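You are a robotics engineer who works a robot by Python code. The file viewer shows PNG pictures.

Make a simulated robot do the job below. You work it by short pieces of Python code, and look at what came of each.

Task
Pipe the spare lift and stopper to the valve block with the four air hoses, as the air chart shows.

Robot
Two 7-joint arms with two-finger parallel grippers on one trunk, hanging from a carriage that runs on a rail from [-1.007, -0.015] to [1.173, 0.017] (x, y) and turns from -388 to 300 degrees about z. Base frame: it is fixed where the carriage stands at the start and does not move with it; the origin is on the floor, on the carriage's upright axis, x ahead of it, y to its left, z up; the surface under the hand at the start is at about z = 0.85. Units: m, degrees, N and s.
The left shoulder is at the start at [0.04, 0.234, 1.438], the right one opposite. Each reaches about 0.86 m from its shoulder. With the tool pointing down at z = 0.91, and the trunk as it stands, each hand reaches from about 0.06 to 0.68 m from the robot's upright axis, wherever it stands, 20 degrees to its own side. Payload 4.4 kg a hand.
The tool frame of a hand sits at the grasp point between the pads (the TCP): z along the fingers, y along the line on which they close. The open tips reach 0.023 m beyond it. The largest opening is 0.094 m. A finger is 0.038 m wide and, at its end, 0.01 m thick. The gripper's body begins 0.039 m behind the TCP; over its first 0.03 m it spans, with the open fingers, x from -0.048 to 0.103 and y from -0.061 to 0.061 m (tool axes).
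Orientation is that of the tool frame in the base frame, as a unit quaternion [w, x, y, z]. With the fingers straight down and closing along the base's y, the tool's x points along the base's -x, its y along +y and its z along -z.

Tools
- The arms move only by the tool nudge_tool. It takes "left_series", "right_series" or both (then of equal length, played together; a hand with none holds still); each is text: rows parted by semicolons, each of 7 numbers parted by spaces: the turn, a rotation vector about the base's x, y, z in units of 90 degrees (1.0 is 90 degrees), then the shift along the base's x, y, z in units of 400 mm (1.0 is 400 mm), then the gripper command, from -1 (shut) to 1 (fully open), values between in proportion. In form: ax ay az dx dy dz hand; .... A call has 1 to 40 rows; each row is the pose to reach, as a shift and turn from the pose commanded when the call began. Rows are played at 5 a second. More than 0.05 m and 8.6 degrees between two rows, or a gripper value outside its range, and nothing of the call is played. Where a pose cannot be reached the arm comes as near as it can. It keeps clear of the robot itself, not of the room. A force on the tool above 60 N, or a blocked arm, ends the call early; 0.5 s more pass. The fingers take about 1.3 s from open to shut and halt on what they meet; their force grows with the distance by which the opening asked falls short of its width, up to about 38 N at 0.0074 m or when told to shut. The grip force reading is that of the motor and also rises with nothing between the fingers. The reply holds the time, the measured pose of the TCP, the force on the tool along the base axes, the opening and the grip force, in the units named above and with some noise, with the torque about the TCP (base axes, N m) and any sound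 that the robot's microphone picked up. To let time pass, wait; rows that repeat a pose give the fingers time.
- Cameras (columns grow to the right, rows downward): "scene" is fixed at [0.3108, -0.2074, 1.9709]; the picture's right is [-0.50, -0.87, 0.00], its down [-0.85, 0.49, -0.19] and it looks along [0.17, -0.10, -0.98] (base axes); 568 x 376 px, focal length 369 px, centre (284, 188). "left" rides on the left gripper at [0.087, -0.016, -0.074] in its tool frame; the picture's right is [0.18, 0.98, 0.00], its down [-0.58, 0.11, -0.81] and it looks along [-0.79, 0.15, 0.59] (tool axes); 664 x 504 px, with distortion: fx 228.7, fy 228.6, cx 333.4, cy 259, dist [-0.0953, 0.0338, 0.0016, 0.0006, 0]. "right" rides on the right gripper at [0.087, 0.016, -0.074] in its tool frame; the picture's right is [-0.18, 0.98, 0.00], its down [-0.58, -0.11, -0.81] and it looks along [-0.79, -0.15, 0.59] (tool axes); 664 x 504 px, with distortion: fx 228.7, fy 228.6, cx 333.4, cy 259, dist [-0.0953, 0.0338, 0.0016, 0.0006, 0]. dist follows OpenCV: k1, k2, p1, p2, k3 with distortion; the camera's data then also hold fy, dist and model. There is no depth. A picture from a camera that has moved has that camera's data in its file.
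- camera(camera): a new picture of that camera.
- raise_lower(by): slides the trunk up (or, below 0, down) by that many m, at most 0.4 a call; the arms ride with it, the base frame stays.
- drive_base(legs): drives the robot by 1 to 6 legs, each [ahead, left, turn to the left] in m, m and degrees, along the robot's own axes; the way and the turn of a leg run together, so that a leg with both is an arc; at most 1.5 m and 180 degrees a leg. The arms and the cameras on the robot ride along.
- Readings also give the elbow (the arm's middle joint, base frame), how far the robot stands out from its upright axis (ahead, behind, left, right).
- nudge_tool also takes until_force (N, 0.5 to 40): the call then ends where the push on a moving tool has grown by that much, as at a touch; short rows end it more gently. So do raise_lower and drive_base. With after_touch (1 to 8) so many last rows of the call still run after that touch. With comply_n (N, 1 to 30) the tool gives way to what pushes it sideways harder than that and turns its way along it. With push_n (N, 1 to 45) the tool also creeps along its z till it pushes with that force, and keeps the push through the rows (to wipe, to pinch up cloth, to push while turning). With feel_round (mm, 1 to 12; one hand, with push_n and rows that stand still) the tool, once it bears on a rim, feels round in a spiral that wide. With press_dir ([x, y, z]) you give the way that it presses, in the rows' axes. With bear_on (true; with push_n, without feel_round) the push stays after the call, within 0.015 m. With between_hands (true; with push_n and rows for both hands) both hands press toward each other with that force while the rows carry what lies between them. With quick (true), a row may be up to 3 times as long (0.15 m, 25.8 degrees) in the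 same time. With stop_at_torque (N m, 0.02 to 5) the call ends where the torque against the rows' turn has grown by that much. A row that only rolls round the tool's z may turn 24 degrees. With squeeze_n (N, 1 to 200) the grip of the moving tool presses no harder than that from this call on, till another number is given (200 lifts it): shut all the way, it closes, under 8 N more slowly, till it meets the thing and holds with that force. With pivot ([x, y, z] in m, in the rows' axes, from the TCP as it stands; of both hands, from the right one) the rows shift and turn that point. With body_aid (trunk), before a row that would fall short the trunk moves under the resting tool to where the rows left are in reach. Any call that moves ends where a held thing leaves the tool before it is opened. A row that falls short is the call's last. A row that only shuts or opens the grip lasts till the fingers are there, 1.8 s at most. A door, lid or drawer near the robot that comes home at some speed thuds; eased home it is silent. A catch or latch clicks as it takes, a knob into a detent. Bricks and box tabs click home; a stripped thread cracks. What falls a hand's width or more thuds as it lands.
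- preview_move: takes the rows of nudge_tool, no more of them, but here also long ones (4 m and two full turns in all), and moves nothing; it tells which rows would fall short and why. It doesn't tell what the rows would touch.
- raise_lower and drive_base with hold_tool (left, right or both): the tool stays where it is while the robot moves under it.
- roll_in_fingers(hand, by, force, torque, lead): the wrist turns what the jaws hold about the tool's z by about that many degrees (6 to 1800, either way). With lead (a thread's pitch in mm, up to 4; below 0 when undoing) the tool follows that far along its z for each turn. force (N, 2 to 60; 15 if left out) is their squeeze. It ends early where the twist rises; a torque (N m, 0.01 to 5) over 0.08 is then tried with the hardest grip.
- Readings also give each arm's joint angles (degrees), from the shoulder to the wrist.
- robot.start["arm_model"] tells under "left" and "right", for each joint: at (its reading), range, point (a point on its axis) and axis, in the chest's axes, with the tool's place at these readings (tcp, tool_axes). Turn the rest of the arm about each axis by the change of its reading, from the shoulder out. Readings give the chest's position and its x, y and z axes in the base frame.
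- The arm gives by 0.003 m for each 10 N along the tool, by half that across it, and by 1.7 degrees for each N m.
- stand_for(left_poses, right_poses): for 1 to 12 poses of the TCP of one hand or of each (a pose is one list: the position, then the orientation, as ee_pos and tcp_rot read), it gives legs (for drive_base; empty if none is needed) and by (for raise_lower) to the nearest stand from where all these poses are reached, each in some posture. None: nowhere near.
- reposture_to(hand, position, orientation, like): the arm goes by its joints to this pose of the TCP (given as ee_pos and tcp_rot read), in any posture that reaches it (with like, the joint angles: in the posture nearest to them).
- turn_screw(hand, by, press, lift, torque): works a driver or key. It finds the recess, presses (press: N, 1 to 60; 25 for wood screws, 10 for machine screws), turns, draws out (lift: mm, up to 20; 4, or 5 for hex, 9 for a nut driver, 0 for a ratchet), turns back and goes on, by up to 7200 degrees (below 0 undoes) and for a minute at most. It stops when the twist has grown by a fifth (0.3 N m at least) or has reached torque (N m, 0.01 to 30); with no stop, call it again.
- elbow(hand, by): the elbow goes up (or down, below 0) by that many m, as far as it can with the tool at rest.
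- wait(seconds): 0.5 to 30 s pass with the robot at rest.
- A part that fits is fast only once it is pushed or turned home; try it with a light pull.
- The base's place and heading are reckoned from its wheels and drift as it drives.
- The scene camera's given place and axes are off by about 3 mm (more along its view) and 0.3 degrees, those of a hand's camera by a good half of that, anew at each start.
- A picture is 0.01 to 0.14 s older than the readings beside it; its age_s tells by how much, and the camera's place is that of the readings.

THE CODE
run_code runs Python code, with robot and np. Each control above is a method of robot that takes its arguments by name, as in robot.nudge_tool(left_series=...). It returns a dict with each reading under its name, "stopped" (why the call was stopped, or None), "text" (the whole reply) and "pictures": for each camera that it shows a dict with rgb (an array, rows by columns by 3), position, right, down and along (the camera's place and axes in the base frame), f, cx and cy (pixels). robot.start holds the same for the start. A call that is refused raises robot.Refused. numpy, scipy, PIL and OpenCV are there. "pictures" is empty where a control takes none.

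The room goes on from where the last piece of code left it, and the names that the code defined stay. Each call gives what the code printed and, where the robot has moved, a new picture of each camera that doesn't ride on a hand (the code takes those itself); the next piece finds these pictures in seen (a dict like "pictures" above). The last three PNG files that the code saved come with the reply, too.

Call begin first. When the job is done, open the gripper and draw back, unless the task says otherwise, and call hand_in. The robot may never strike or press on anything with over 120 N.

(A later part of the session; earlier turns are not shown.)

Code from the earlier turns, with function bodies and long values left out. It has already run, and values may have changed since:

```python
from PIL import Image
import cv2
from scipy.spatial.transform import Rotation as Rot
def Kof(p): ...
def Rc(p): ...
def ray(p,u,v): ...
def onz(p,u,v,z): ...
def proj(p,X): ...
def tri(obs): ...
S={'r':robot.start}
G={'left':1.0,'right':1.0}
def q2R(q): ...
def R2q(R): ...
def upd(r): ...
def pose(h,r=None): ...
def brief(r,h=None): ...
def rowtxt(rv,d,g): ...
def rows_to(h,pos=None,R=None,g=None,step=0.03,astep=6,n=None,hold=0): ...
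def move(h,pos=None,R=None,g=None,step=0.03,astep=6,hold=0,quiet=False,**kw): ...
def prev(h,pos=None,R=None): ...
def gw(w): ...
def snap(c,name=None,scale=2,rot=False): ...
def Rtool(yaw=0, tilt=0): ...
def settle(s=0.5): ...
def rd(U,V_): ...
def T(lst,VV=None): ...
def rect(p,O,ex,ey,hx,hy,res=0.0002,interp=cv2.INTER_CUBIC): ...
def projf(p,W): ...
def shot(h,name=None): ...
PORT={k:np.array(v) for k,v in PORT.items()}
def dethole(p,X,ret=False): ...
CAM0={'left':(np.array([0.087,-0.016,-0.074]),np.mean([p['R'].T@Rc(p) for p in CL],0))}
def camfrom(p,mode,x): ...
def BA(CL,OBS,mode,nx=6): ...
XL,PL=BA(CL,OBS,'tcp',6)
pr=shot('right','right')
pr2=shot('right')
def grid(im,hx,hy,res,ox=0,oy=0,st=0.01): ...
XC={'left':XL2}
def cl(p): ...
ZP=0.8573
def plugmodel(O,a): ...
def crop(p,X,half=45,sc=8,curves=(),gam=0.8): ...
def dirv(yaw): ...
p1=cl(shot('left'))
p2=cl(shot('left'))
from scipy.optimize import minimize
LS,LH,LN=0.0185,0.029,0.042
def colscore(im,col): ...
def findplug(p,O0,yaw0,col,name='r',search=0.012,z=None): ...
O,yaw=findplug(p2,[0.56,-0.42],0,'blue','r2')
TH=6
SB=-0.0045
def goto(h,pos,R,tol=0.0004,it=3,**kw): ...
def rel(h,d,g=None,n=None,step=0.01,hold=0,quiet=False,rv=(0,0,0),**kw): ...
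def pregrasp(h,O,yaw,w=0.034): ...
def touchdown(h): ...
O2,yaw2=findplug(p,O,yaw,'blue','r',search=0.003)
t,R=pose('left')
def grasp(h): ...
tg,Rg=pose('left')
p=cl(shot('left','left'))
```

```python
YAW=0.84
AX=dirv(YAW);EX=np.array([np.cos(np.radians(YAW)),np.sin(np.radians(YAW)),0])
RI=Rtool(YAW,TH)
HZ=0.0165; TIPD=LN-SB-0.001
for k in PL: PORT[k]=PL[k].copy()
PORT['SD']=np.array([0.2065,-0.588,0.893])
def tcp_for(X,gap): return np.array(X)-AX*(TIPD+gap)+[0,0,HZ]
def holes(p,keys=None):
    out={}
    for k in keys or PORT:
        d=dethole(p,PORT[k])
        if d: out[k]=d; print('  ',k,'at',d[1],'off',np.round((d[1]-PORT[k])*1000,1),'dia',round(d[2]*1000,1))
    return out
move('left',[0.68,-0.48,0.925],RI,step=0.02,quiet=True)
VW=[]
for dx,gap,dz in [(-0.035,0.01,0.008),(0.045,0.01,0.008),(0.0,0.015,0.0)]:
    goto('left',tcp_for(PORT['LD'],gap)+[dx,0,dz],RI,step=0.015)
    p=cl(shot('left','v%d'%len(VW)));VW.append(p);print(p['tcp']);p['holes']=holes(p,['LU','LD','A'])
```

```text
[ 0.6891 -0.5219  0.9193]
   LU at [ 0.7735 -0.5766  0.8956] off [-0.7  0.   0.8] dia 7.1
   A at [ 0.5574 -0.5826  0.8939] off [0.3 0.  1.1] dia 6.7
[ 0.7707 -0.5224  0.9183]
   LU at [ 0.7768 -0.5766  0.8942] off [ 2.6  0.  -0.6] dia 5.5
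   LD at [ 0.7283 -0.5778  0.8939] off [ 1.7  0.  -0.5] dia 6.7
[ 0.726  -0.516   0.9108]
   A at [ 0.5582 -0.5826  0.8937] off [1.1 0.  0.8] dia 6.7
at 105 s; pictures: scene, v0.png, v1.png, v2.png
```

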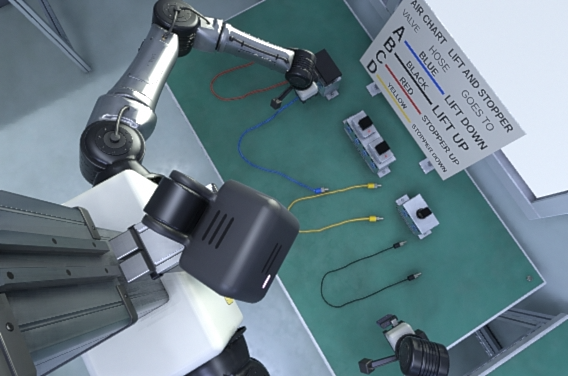

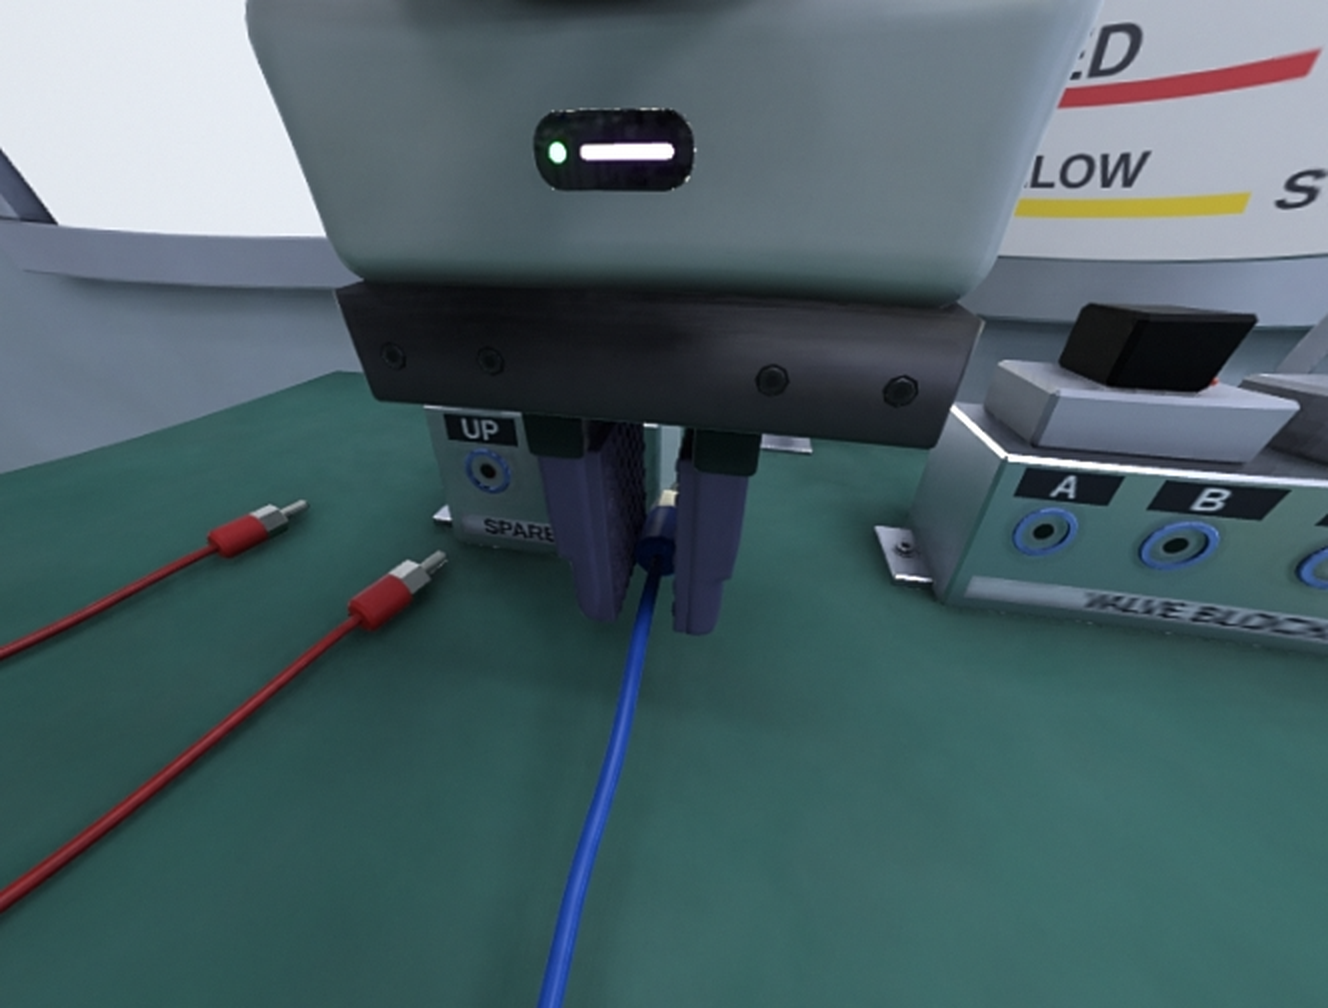

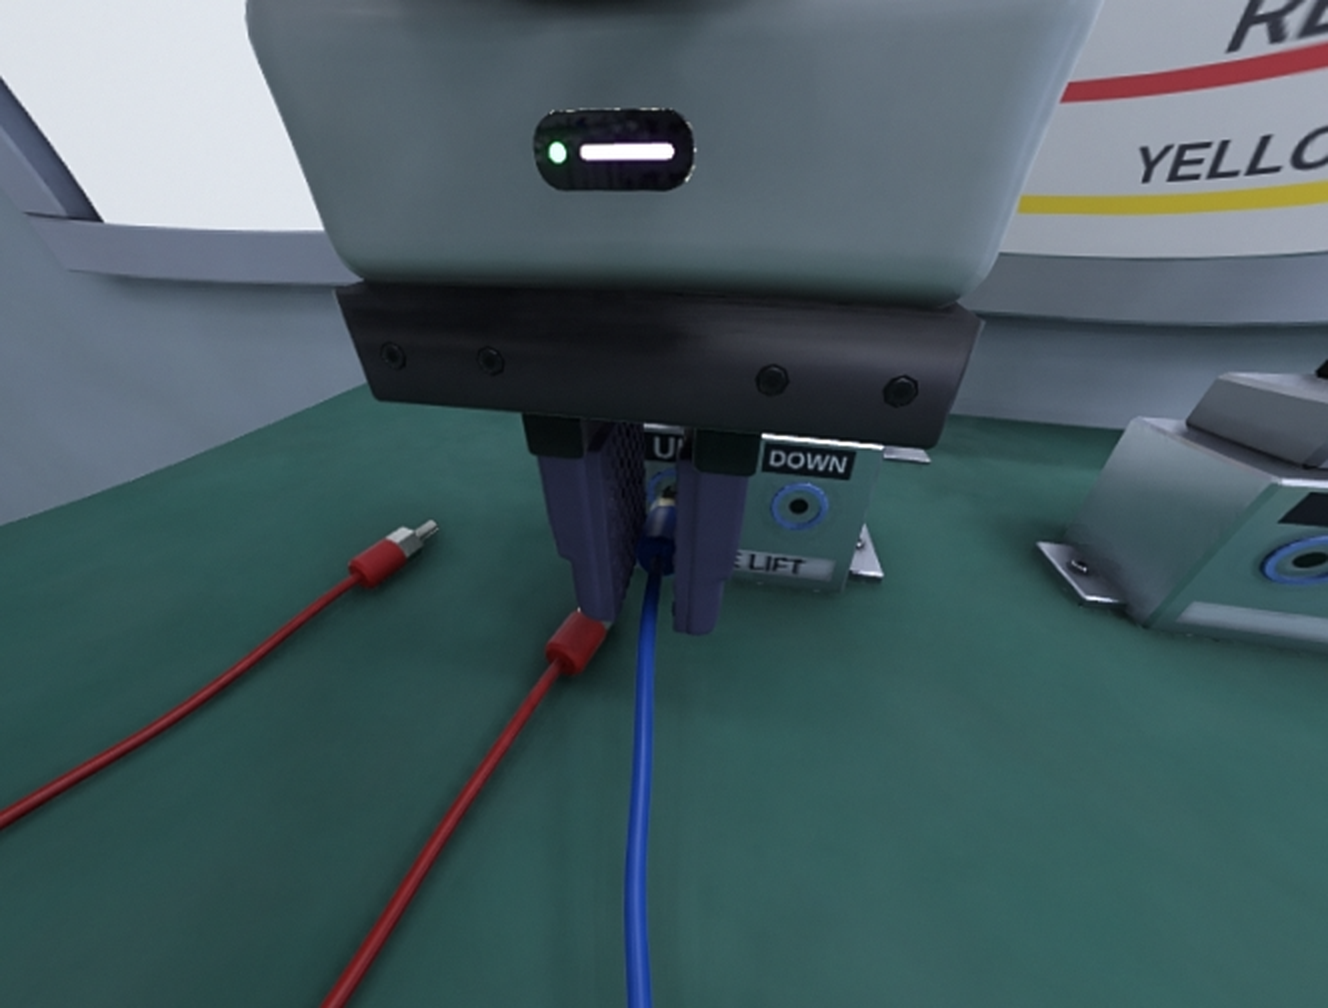

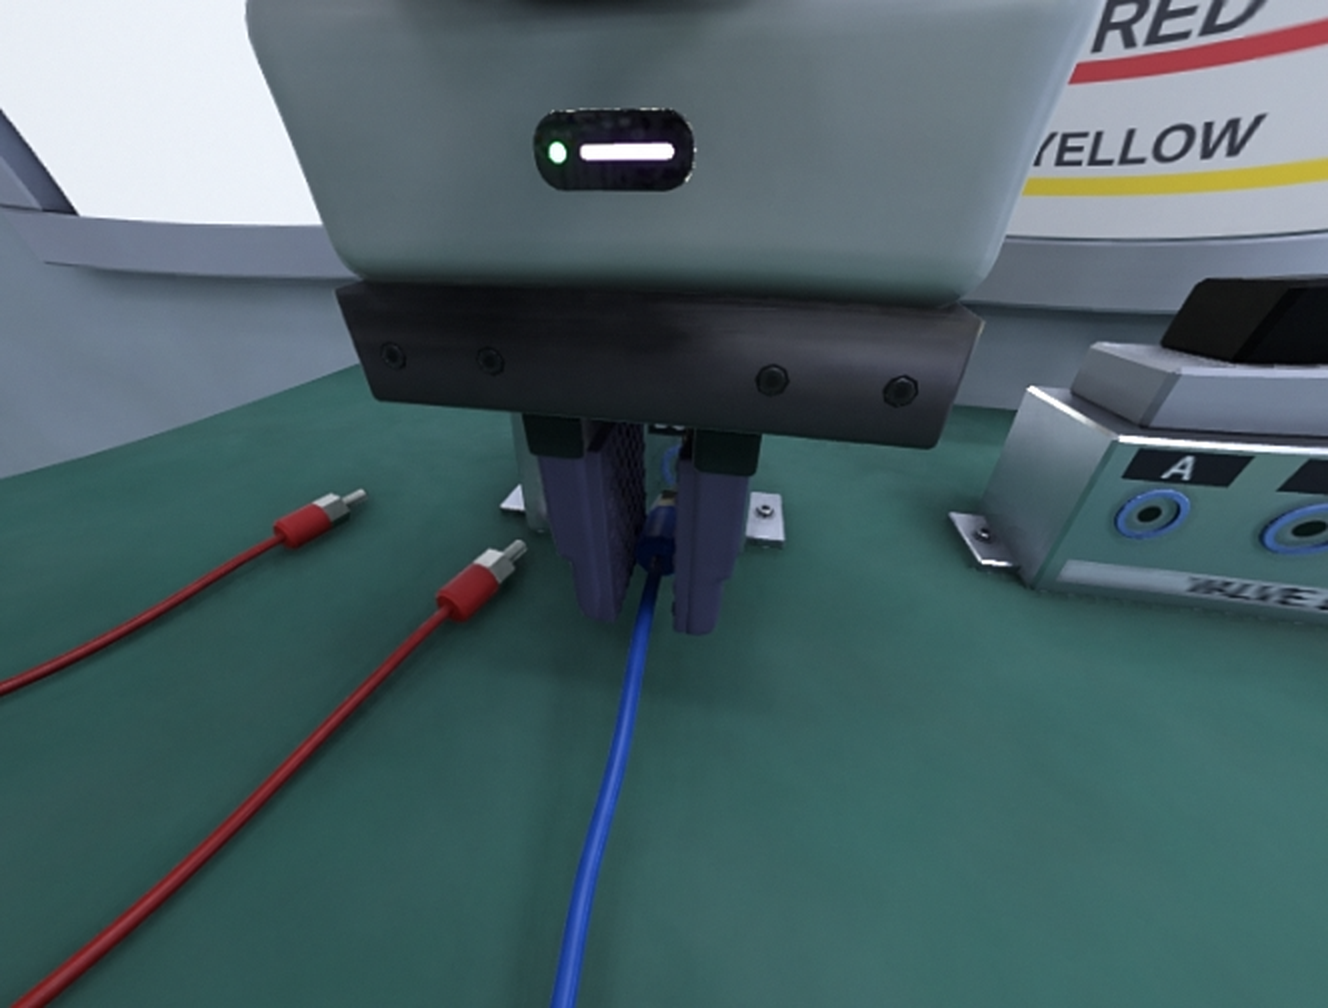

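```python
CAM0['right']=(np.array([0.087,0.016,-0.074]),None)
M=np.mean([q['R'].T@Rc(q) for q in (pr,pr2)],0);U,_,Vt=np.linalg.svd(M);CAM0['right']=(CAM0['right'][0],U@Vt)
XC['right']=np.zeros(6)
for q in (pr,pr2): print(q['R'].T@(q['position']-q['tcp']))
PORT['LD']=np.array([0.7278,-0.5803,0.893]);PORT['LU']=np.array([0.7755,-0.5796,0.893])
goto('left',tcp_for(PORT['LD'],0.005),RI,step=0.005);brief(S['r'],'left')
move('right',[0.35,-0.42,1.03],Rtool(60,15),quiet=True)
prev('right',[0.60,-0.505,0.925],Rtool(75,30))
```

```text
[ 0.0871  0.0153 -0.0738]
[ 0.0869  0.0153 -0.0738]
left t 107.4 pos [0.727, -0.5292, 0.9085] q [0.039, 0.701, 0.711, -0.036] F [-0.2, -0.6, 0.0] T [0.02, 0.01, 0.01] w 0.0133 gf 38.0
left joints allow a turn about the tool's z of: [220.0, -130.0]
every row is in reach
at 110 s; pictures: scene
```

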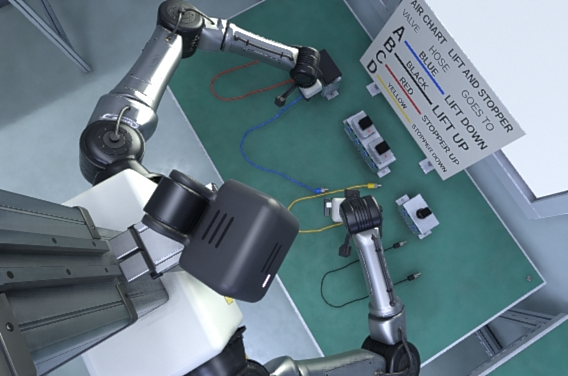

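```python
move('right',[0.52,-0.48,0.98],Rtool(75,30),quiet=True)
move('right',[0.60,-0.505,0.925],Rtool(75,30),step=0.015)
q=cl(shot('right','right'))
brief(S['r'],'left')
def sideview(q,X,name='r'):
    im=rect(q,np.array(X)-AX*0.015+[0,0,0.02],AX,[0,0,-1],0.06,0.055,0.00012)
    im=(255*(im/255.)**0.7).astype(np.uint8)
    Image.fromarray(grid(im,0.06,0.055,0.00012,-0.015,-0.02,0.01)).save(name+'.png')
sideview(q,PORT['LD'])
```

```text
right t 114.1 pos [0.6, -0.5046, 0.925] q [0.256, 0.127, 0.958, -0.034] F [1.2, 0.4, -0.2] T [-0.01, -0.02, 0.02] w 0.094 gf 0.1
right joints allow a turn about the tool's z of: [130.0, -170.0]
left t 114.6 pos [0.7263, -0.5303, 0.9093] q [0.035, 0.701, 0.712, -0.036] F [-0.9, -0.2, -0.2] T [0.03, 0.05, 0.01] w 0.0133 gf 38.1
at 115 s; pictures: scene, right.png, r.png
```

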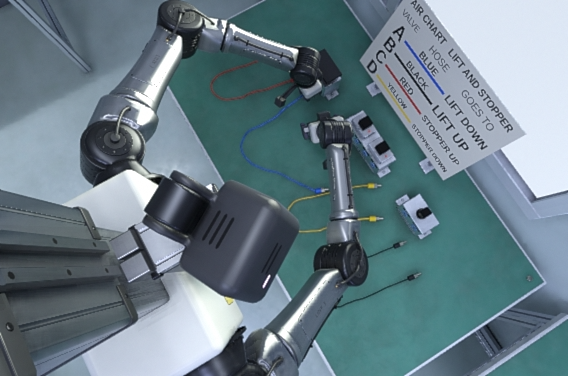

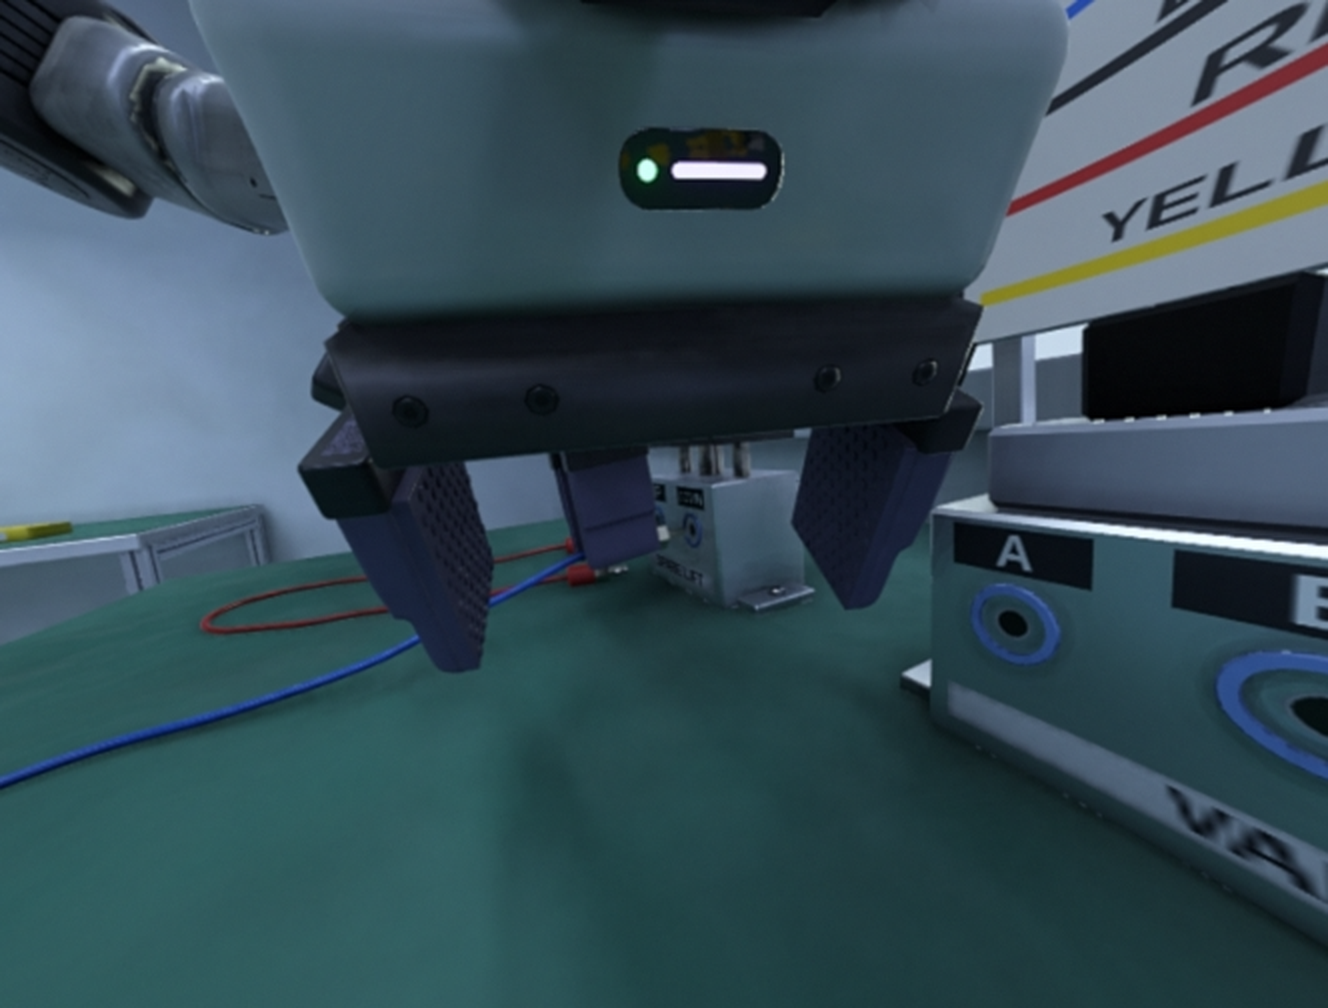

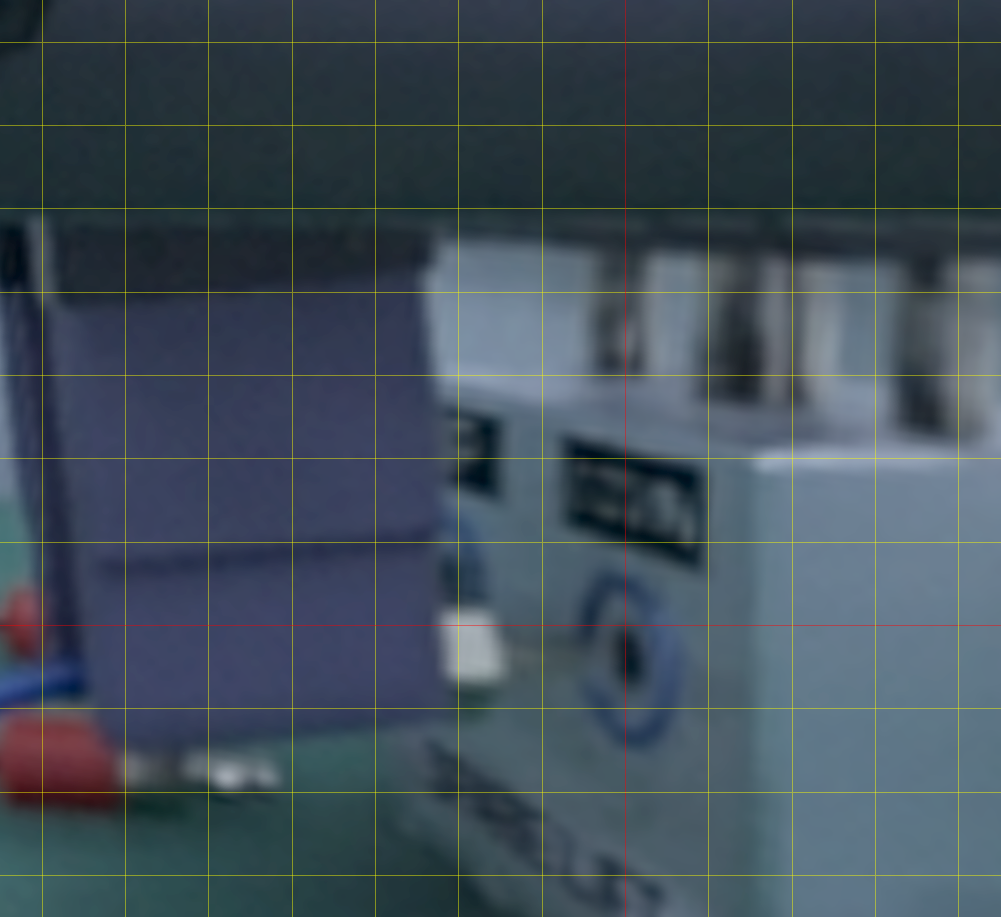

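```python
def depth(h,X):
    t,R=pose(h);d=t-tcp_for(X,0);return np.round(np.array([d@EX,d@AX,d[2]])*1000,1)
def advance(h,X,to,F=4,step=0.0007):
    t,R=pose(h);d=tcp_for(X,-to)-t
    r=rel(h,d,step=step,until_force=F,quiet=True)
    print('lat,depth,z',depth(h,X),'F',r[h+'_wrist_force'],'T',r[h+'_ft_torque'],'w',r[h+'_gripper_width'],r['stopped'] and r['stopped'][:70],[l for l in r['text'].split('\n') if 'sound' in l or 'click' in l or 'heard' in l])
    return r
X=PORT['LD']
advance('left',X,-0.002)
r=advance('left',X,0.006)
r=settle();brief(r,'left');print(depth('left',X))
q=cl(snap('right')|dict(tcp=q['tcp'],R=q['R'],hand='right'));sideview(q,X)
p=cl(shot('left'));Image.fromarray(crop(p,X,50,8)).save('r2.png')
```

```text
lat,depth,z [-0.3 -2.7  0. ] F [0.3, 0.9, 0.1] T [0.02, -0.01, -0.01] w 0.0133 None []
lat,depth,z [-0.9  4.1  0.2] F [-1.5, 0.1, -0.8] T [0.0, 0.02, -0.09] w 0.0133 stopped in row 13 (left hand): the force on the tool changed by as muc []
left t 119.3 pos [0.7263, -0.5389, 0.9097] q [0.035, 0.702, 0.711, -0.039] F [-2.8, 0.2, 0.7] T [-0.03, 0.01, -0.09] w 0.0133 gf 37.7
[-0.9  4.1  0.2]
at 120 s; pictures: scene, r.png, r2.png
```

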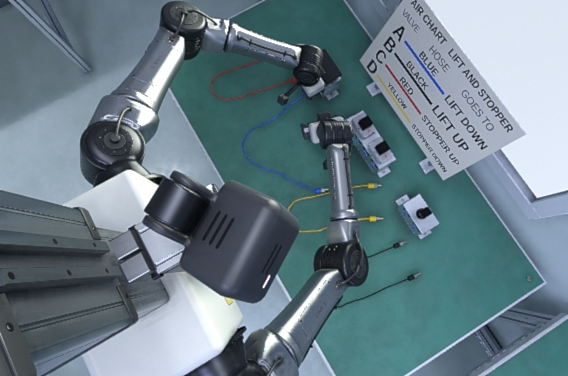

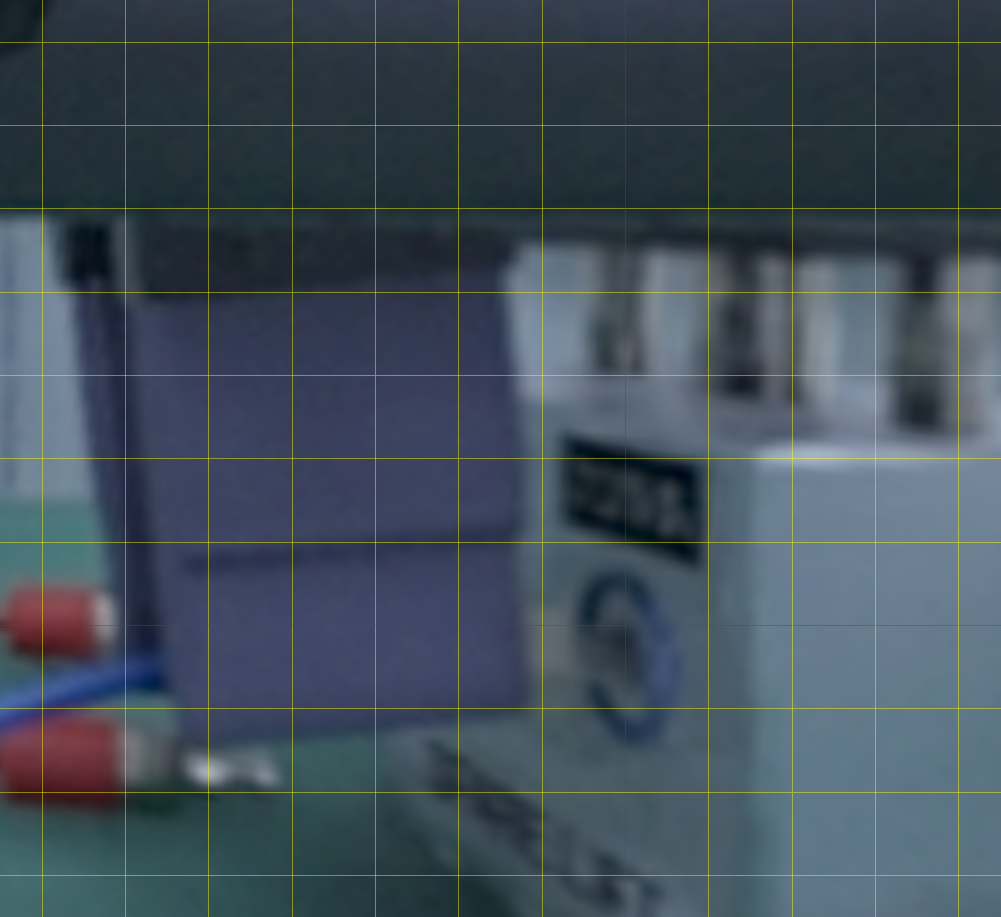

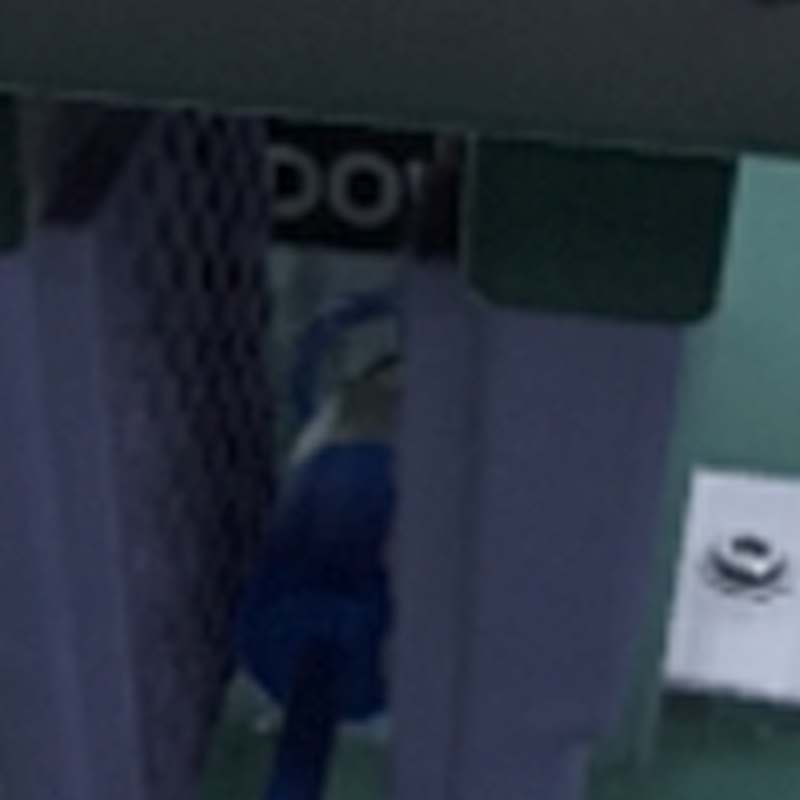

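```python
def st(h,X,r=None):
    r=r or S['r']
    ex=[l for l in r['text'].split('\n') if not l.startswith(('left_','right_','time_s','trunk travel','robot x','stands out','chest ','left joints','right joints'))]
    print('lat,depth,z',depth(h,X),'F',r[h+'_wrist_force'],'T',r[h+'_ft_torque'],'w',r[h+'_gripper_width'],ex)
rel('left',-EX*0.0005,hold=2,quiet=True);st('left',X)
for i in range(8):
    r=rel('left',AX*0.0015,n=2,hold=2,quiet=True);st('left',X)
    if np.linalg.norm(r['left_wrist_force'])>12 or r['stopped']: break
```

```text
lat,depth,z [-1.   4.1  0.2] F [-1.0, -0.8, 0.3] T [-0.04, 0.02, -0.02] w 0.0133 []
lat,depth,z [-1.   4.2  0.2] F [-1.1, 2.7, 1.9] T [-0.04, 0.02, -0.08] w 0.0133 []
lat,depth,z [-1.   4.5  0.2] F [-1.1, 4.1, 1.6] T [-0.01, -0.02, -0.02] w 0.0133 []
lat,depth,z [-0.   7.2 -0.6] F [-0.4, 3.5, 1.1] T [-0.01, 0.01, -0.03] w 0.0133 []
lat,depth,z [-0.   7.7 -0.5] F [-0.9, 4.9, 1.7] T [-0.02, 0.02, -0.02] w 0.0133 []
lat,depth,z [-0.4  9.3  0.9] F [-0.8, 6.8, 2.8] T [-0.03, -0.01, -0.03] w 0.0133 []
lat,depth,z [-1.   9.6 -0.4] F [0.0, 9.1, 4.5] T [0.02, 0.01, 0.04] w 0.0133 []
lat,depth,z [-0.8  8.6  0.2] F [-0.5, 11.7, 5.2] T [-0.03, -0.03, -0.04] w 0.0133 []
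at 127 s; pictures: scene
```

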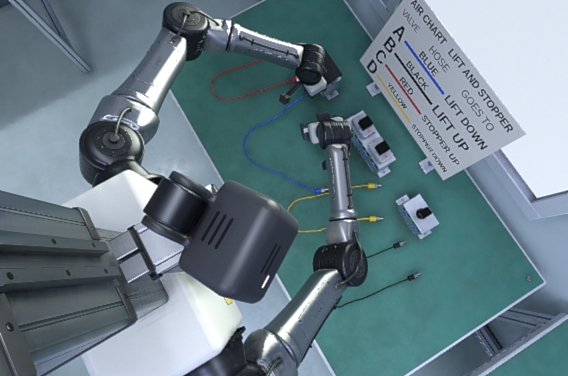

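```python
qq=q
def side(X,name='r'):
    q=cl(snap('right')|dict(tcp=qq['tcp'],R=qq['R'],hand='right'));sideview(q,X,name);return q
side(X,'r1')
rel('left',[0,0,0.001],hold=2,quiet=True);st('left',X)
for i in range(5):
    r=rel('left',AX*0.0015+[0,0,0.0002],n=2,hold=2,quiet=True);st('left',X)
    if np.linalg.norm(r['left_wrist_force'])>22 or r['stopped'] or 'click' in r['text']: break
side(X,'r2')
```

```text
lat,depth,z [-0.7  8.7  0.2] F [-1.3, 11.0, 2.6] T [0.05, 0.03, -0.05] w 0.0133 []
lat,depth,z [-0.8  8.7  0.3] F [-0.9, 12.3, 3.8] T [0.05, 0.0, -0.03] w 0.0133 []
lat,depth,z [-0.9 14.1  1.4] F [-0.4, 8.7, 2.5] T [0.07, 0.02, 0.0] w 0.0133 ['heard: snap']
lat,depth,z [-0.5 13.6 -0.2] F [-0.1, 8.3, 0.2] T [0.14, 0.03, -0.01] w 0.0133 []
lat,depth,z [-0.5 13.8 -0.1] F [-0.2, 12.4, 1.7] T [0.09, 0.0, 0.01] w 0.0133 []
lat,depth,z [-0.5 13.8 -0.1] F [-1.0, 15.3, 4.0] T [0.09, 0.02, -0.02] w 0.0133 []
at 132 s; pictures: scene, r1.png, r2.png
```

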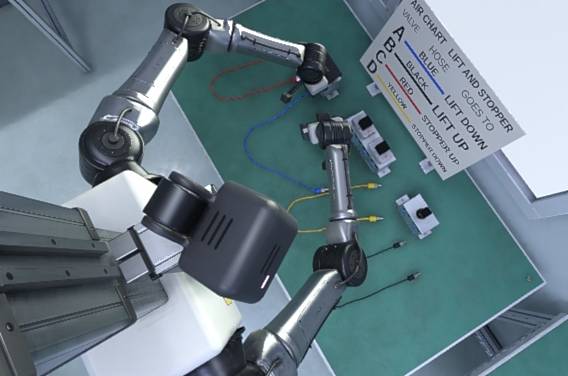

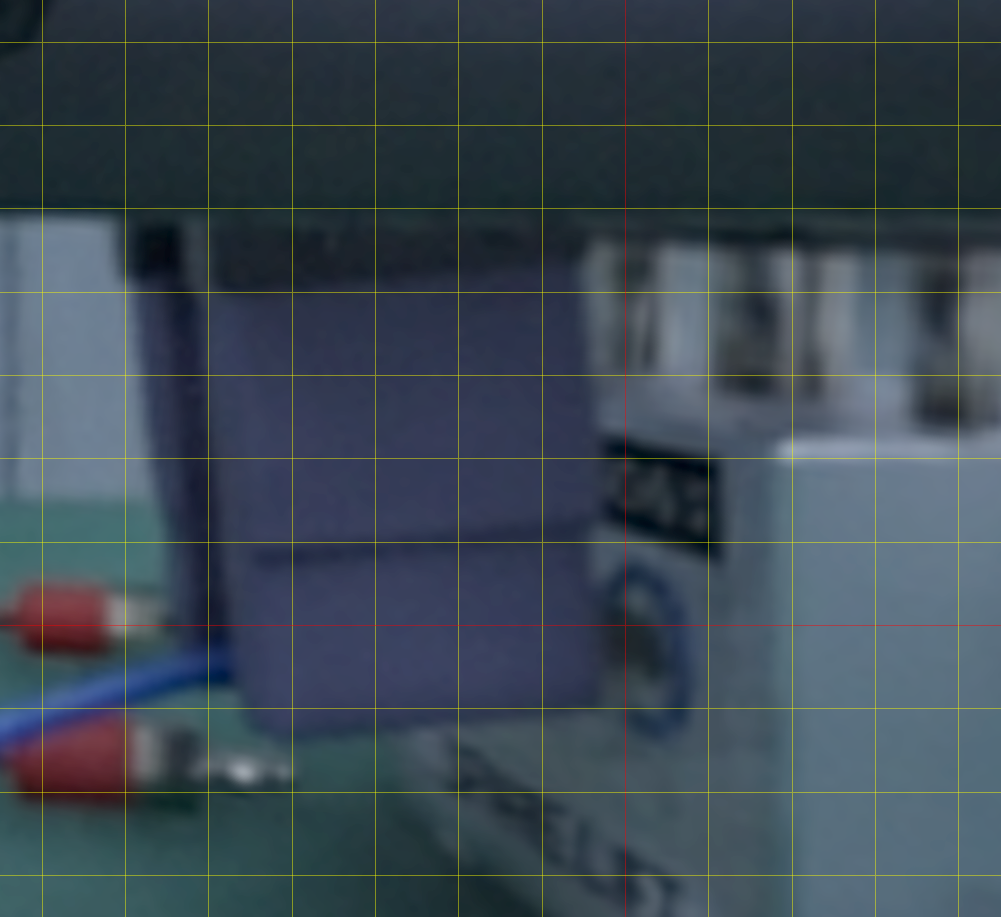

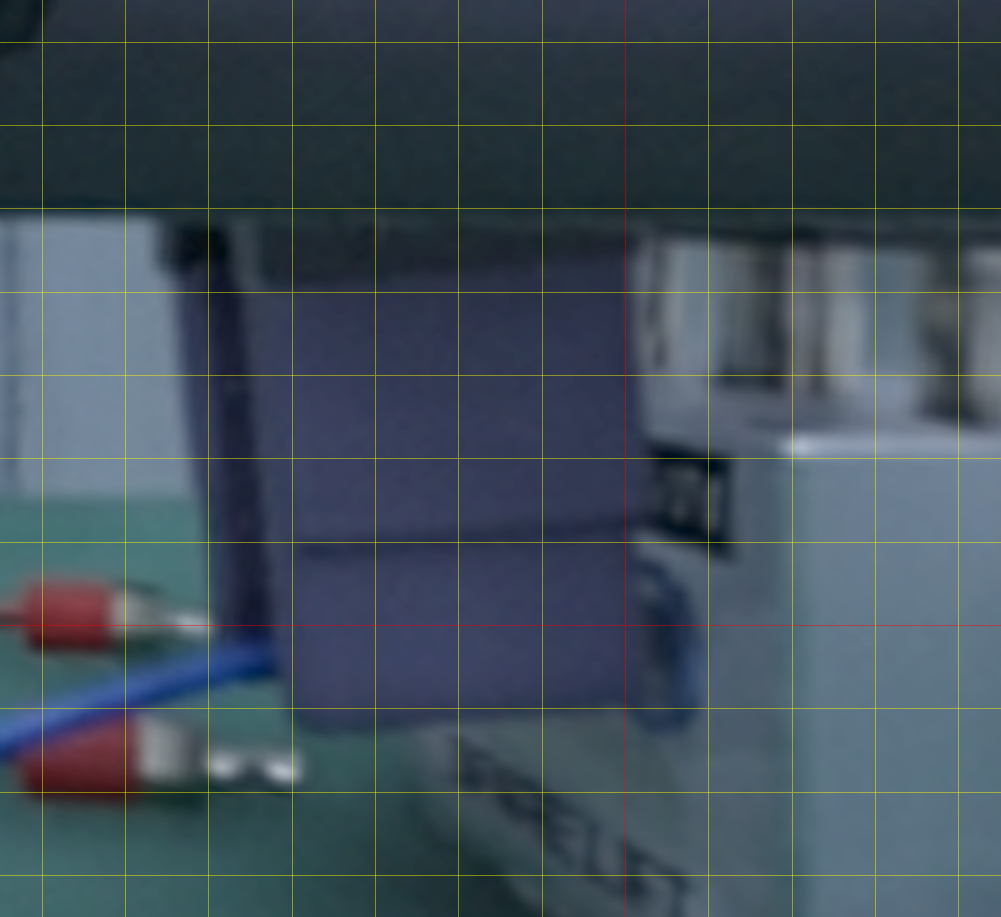

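```python
rel('left',-AX*0.007+[0,0,-0.0012],n=5,hold=2,quiet=True);st('left',X)
for i in range(8):
    r=rel('left',-AX*0.0015,n=2,hold=2,quiet=True);st('left',X)
    if np.array(r['left_wrist_force'])@AX>4.5: break
```

```text
lat,depth,z [-0.6 13.6 -0.4] F [1.7, 0.4, -2.5] T [0.08, -0.01, 0.02] w 0.0133 []
lat,depth,z [-0.6 13.6 -0.4] F [1.4, -0.6, -2.8] T [0.12, -0.04, 0.01] w 0.0133 []
lat,depth,z [-0.6 13.6 -0.5] F [1.0, -3.4, -5.8] T [0.14, -0.01, 0.05] w 0.0133 []
lat,depth,z [-0.6 13.6 -0.4] F [0.3, -7.8, -7.7] T [0.12, -0.01, 0.0] w 0.0133 []
at 136 s; pictures: scene
```

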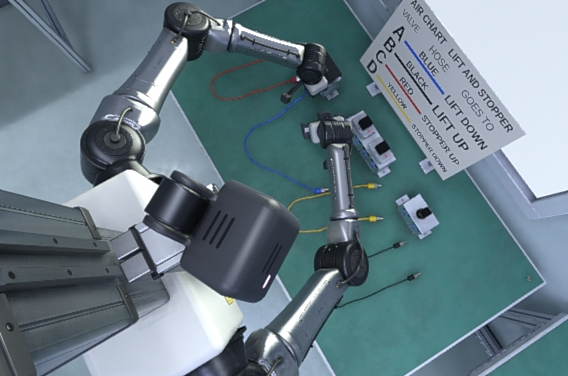

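```python
def relax(h,X,n=3):
    for i in range(n):
        F=np.array(S['r'][h+'_wrist_force'])
        if np.linalg.norm(F)<2: break
        rel(h,np.clip(F*np.array([0.0002,0.00045,0.00015]),-0.008,0.008),n=2,hold=2,quiet=True);st(h,X)
def release(h,X,w=0.026):
    rel(h,[0,0,0],g=gw(w),hold=2,quiet=True);st(h,X)
    r=rel(h,-AX*0.006+[0,0,0.003],n=2,quiet=True)
    r=rel(h,-AX*0.012+[0,0,0.035],n=5,quiet=True);st(h,X)
relax('left',X);release('left',X)
side(X,'r1')
p=cl(shot('left','left'))
```

```text
lat,depth,z [-0.5 13.5 -0.5] F [0.1, 0.2, -0.1] T [0.02, -0.04, 0.05] w 0.0133 []
lat,depth,z [-0.5 13.6 -0.6] F [-0.2, -0.3, -0.1] T [0.03, 0.0, 0.01] w 0.0262 []
lat,depth,z [ 0.5 -2.7 38.6] F [0.5, 0.1, -0.4] T [0.03, -0.04, 0.0] w 0.0262 []
at 141 s; pictures: scene, r1.png, left.png
```

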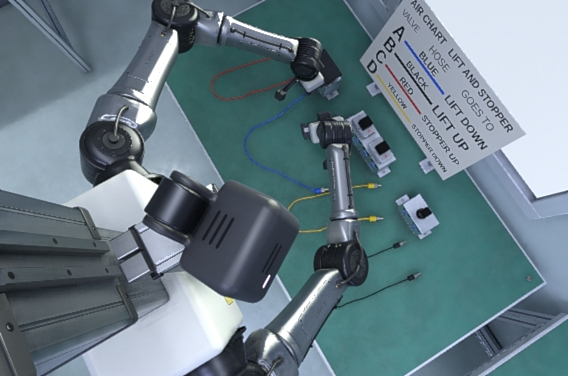

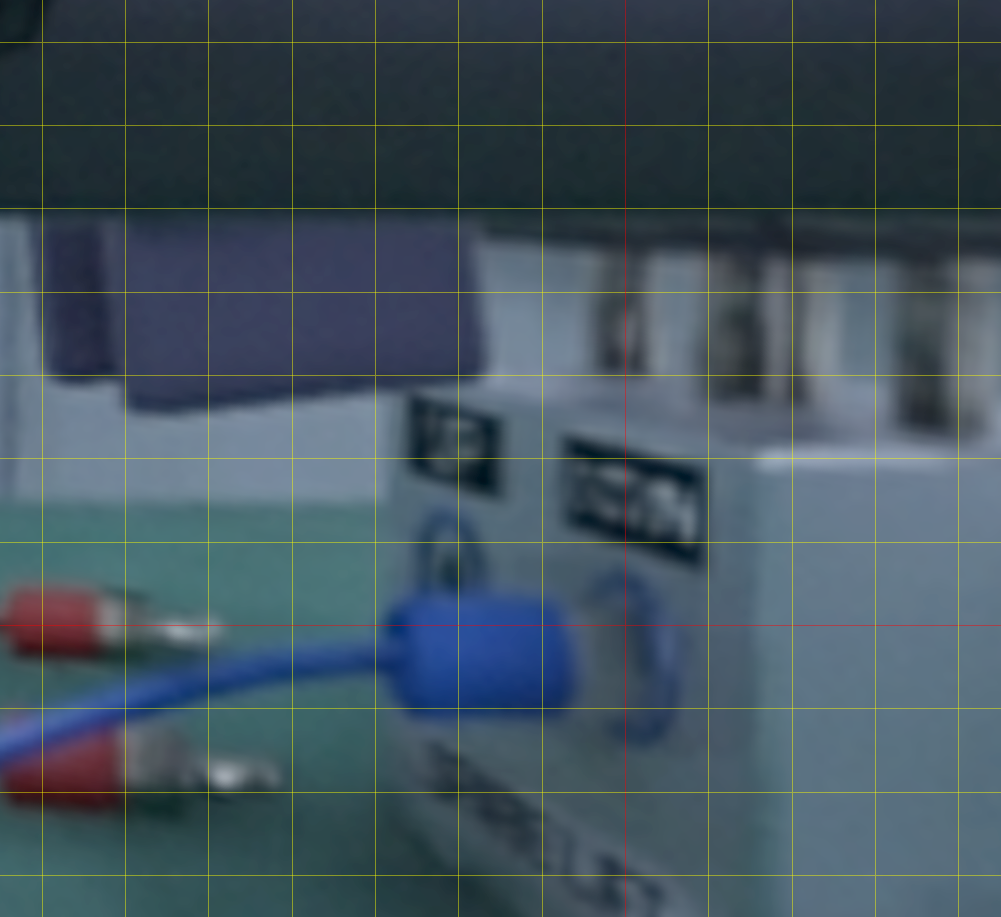

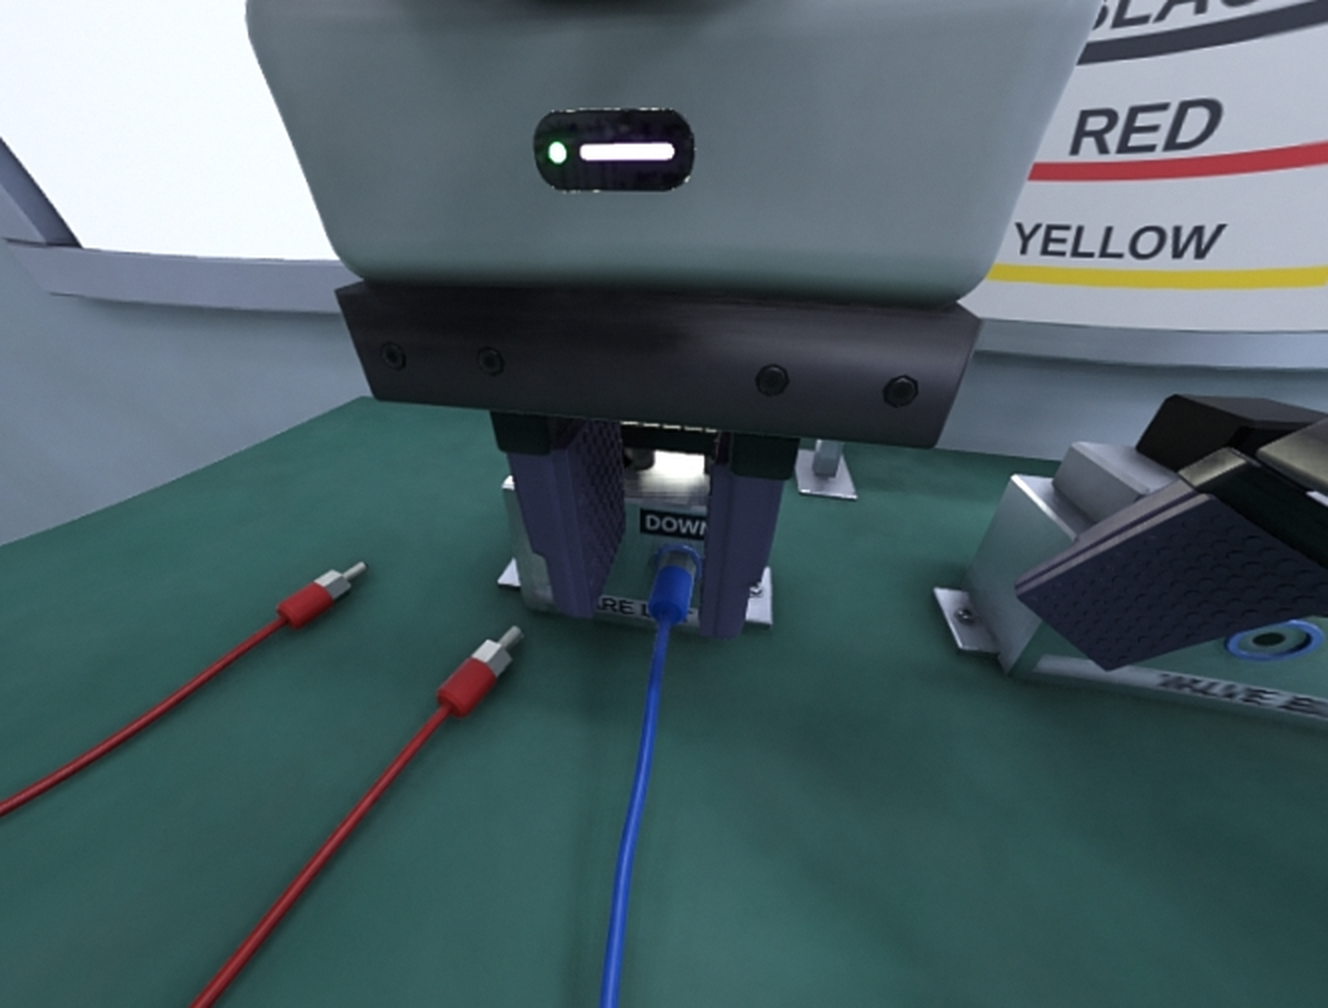

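```python
move('right',[0.52,-0.48,0.99],Rtool(75,25),quiet=True)
move('right',[0.20,-0.42,1.04],Rtool(30,5),quiet=True)
sc=snap('scene')
print(onz(sc,319,191,ZP))
move('left',[0.65,-0.50,0.98],Rtool(0,0),g=gw(0.06),quiet=True)
move('left',[0.45,-0.46,0.95],Rtool(-20,-5),quiet=True)
p=cl(shot('left','left'))
```

```text
[ 0.4374 -0.4038  0.8573]
at 148 s; pictures: scene, left.png
```

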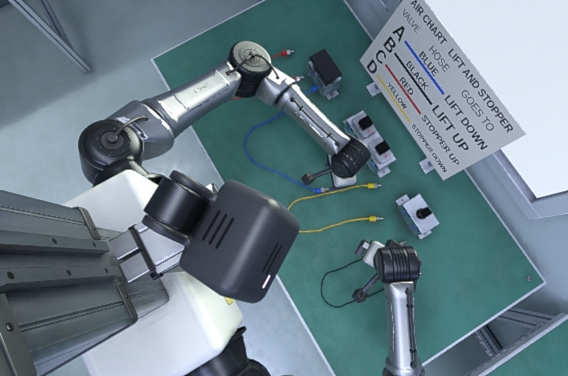

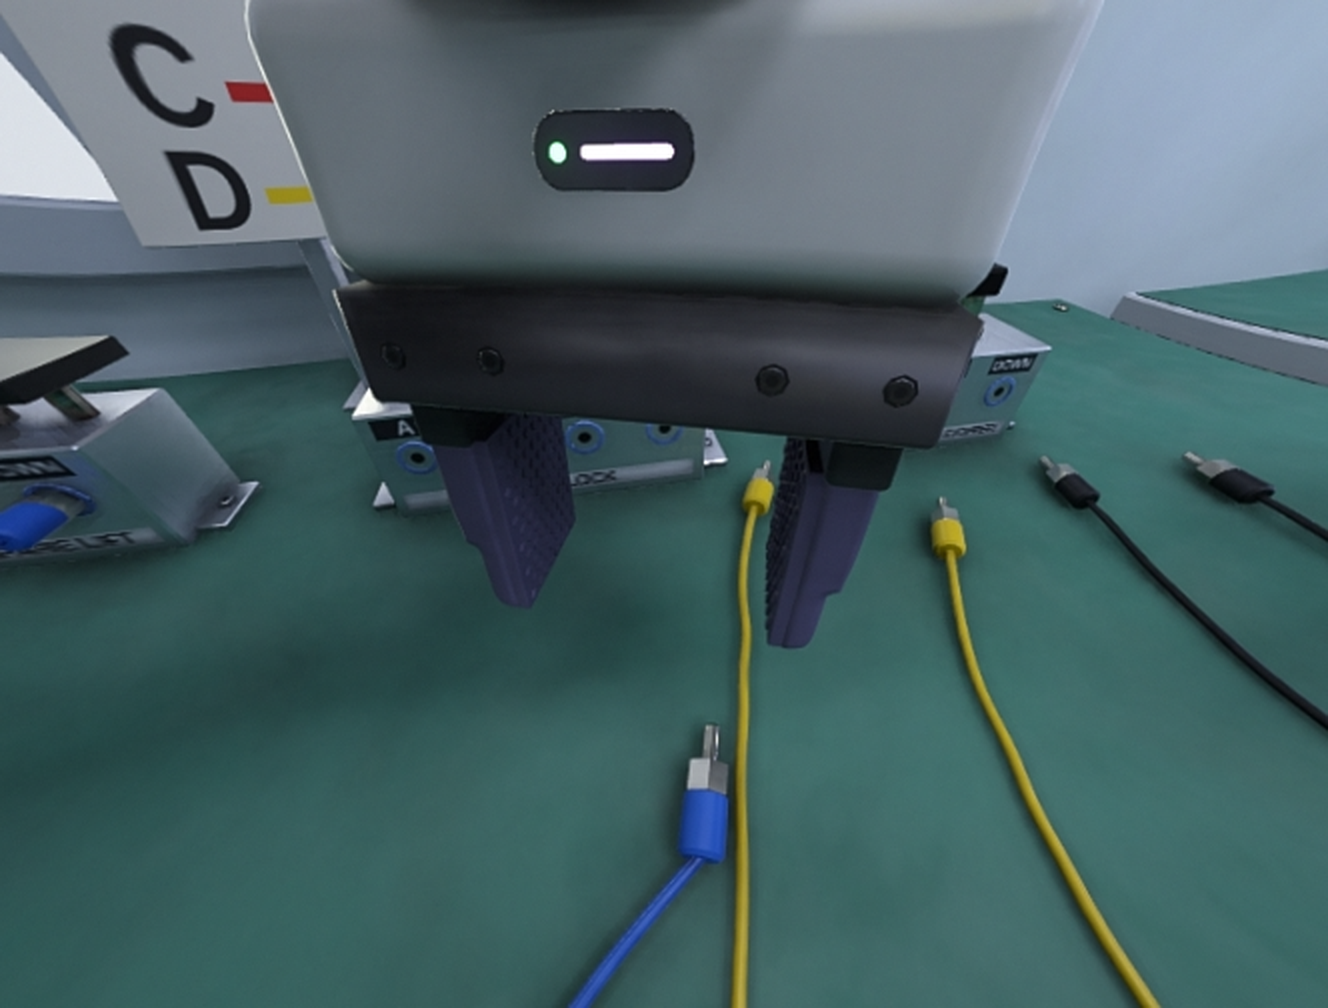

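```python
O,yaw=findplug(p,[0.44,-0.395],-20,'blue','r1')
def top(p,c,H=0.08,name='r',z=0.853,res=0.0002,st_=0.01):
    im=rect(p,[c[0],c[1],z],[-1,0,0],[0,1,0],H,H,res)
    Image.fromarray(grid(im,H,H,res,0,0,st_)).save(name+'.png')
top(p,[0.46,-0.38])
```

```text
blue rear [ 0.4464 -0.4007  0.8573] yaw -18.2 score 2341
at 148 s; pictures: r1.png, r.png
```

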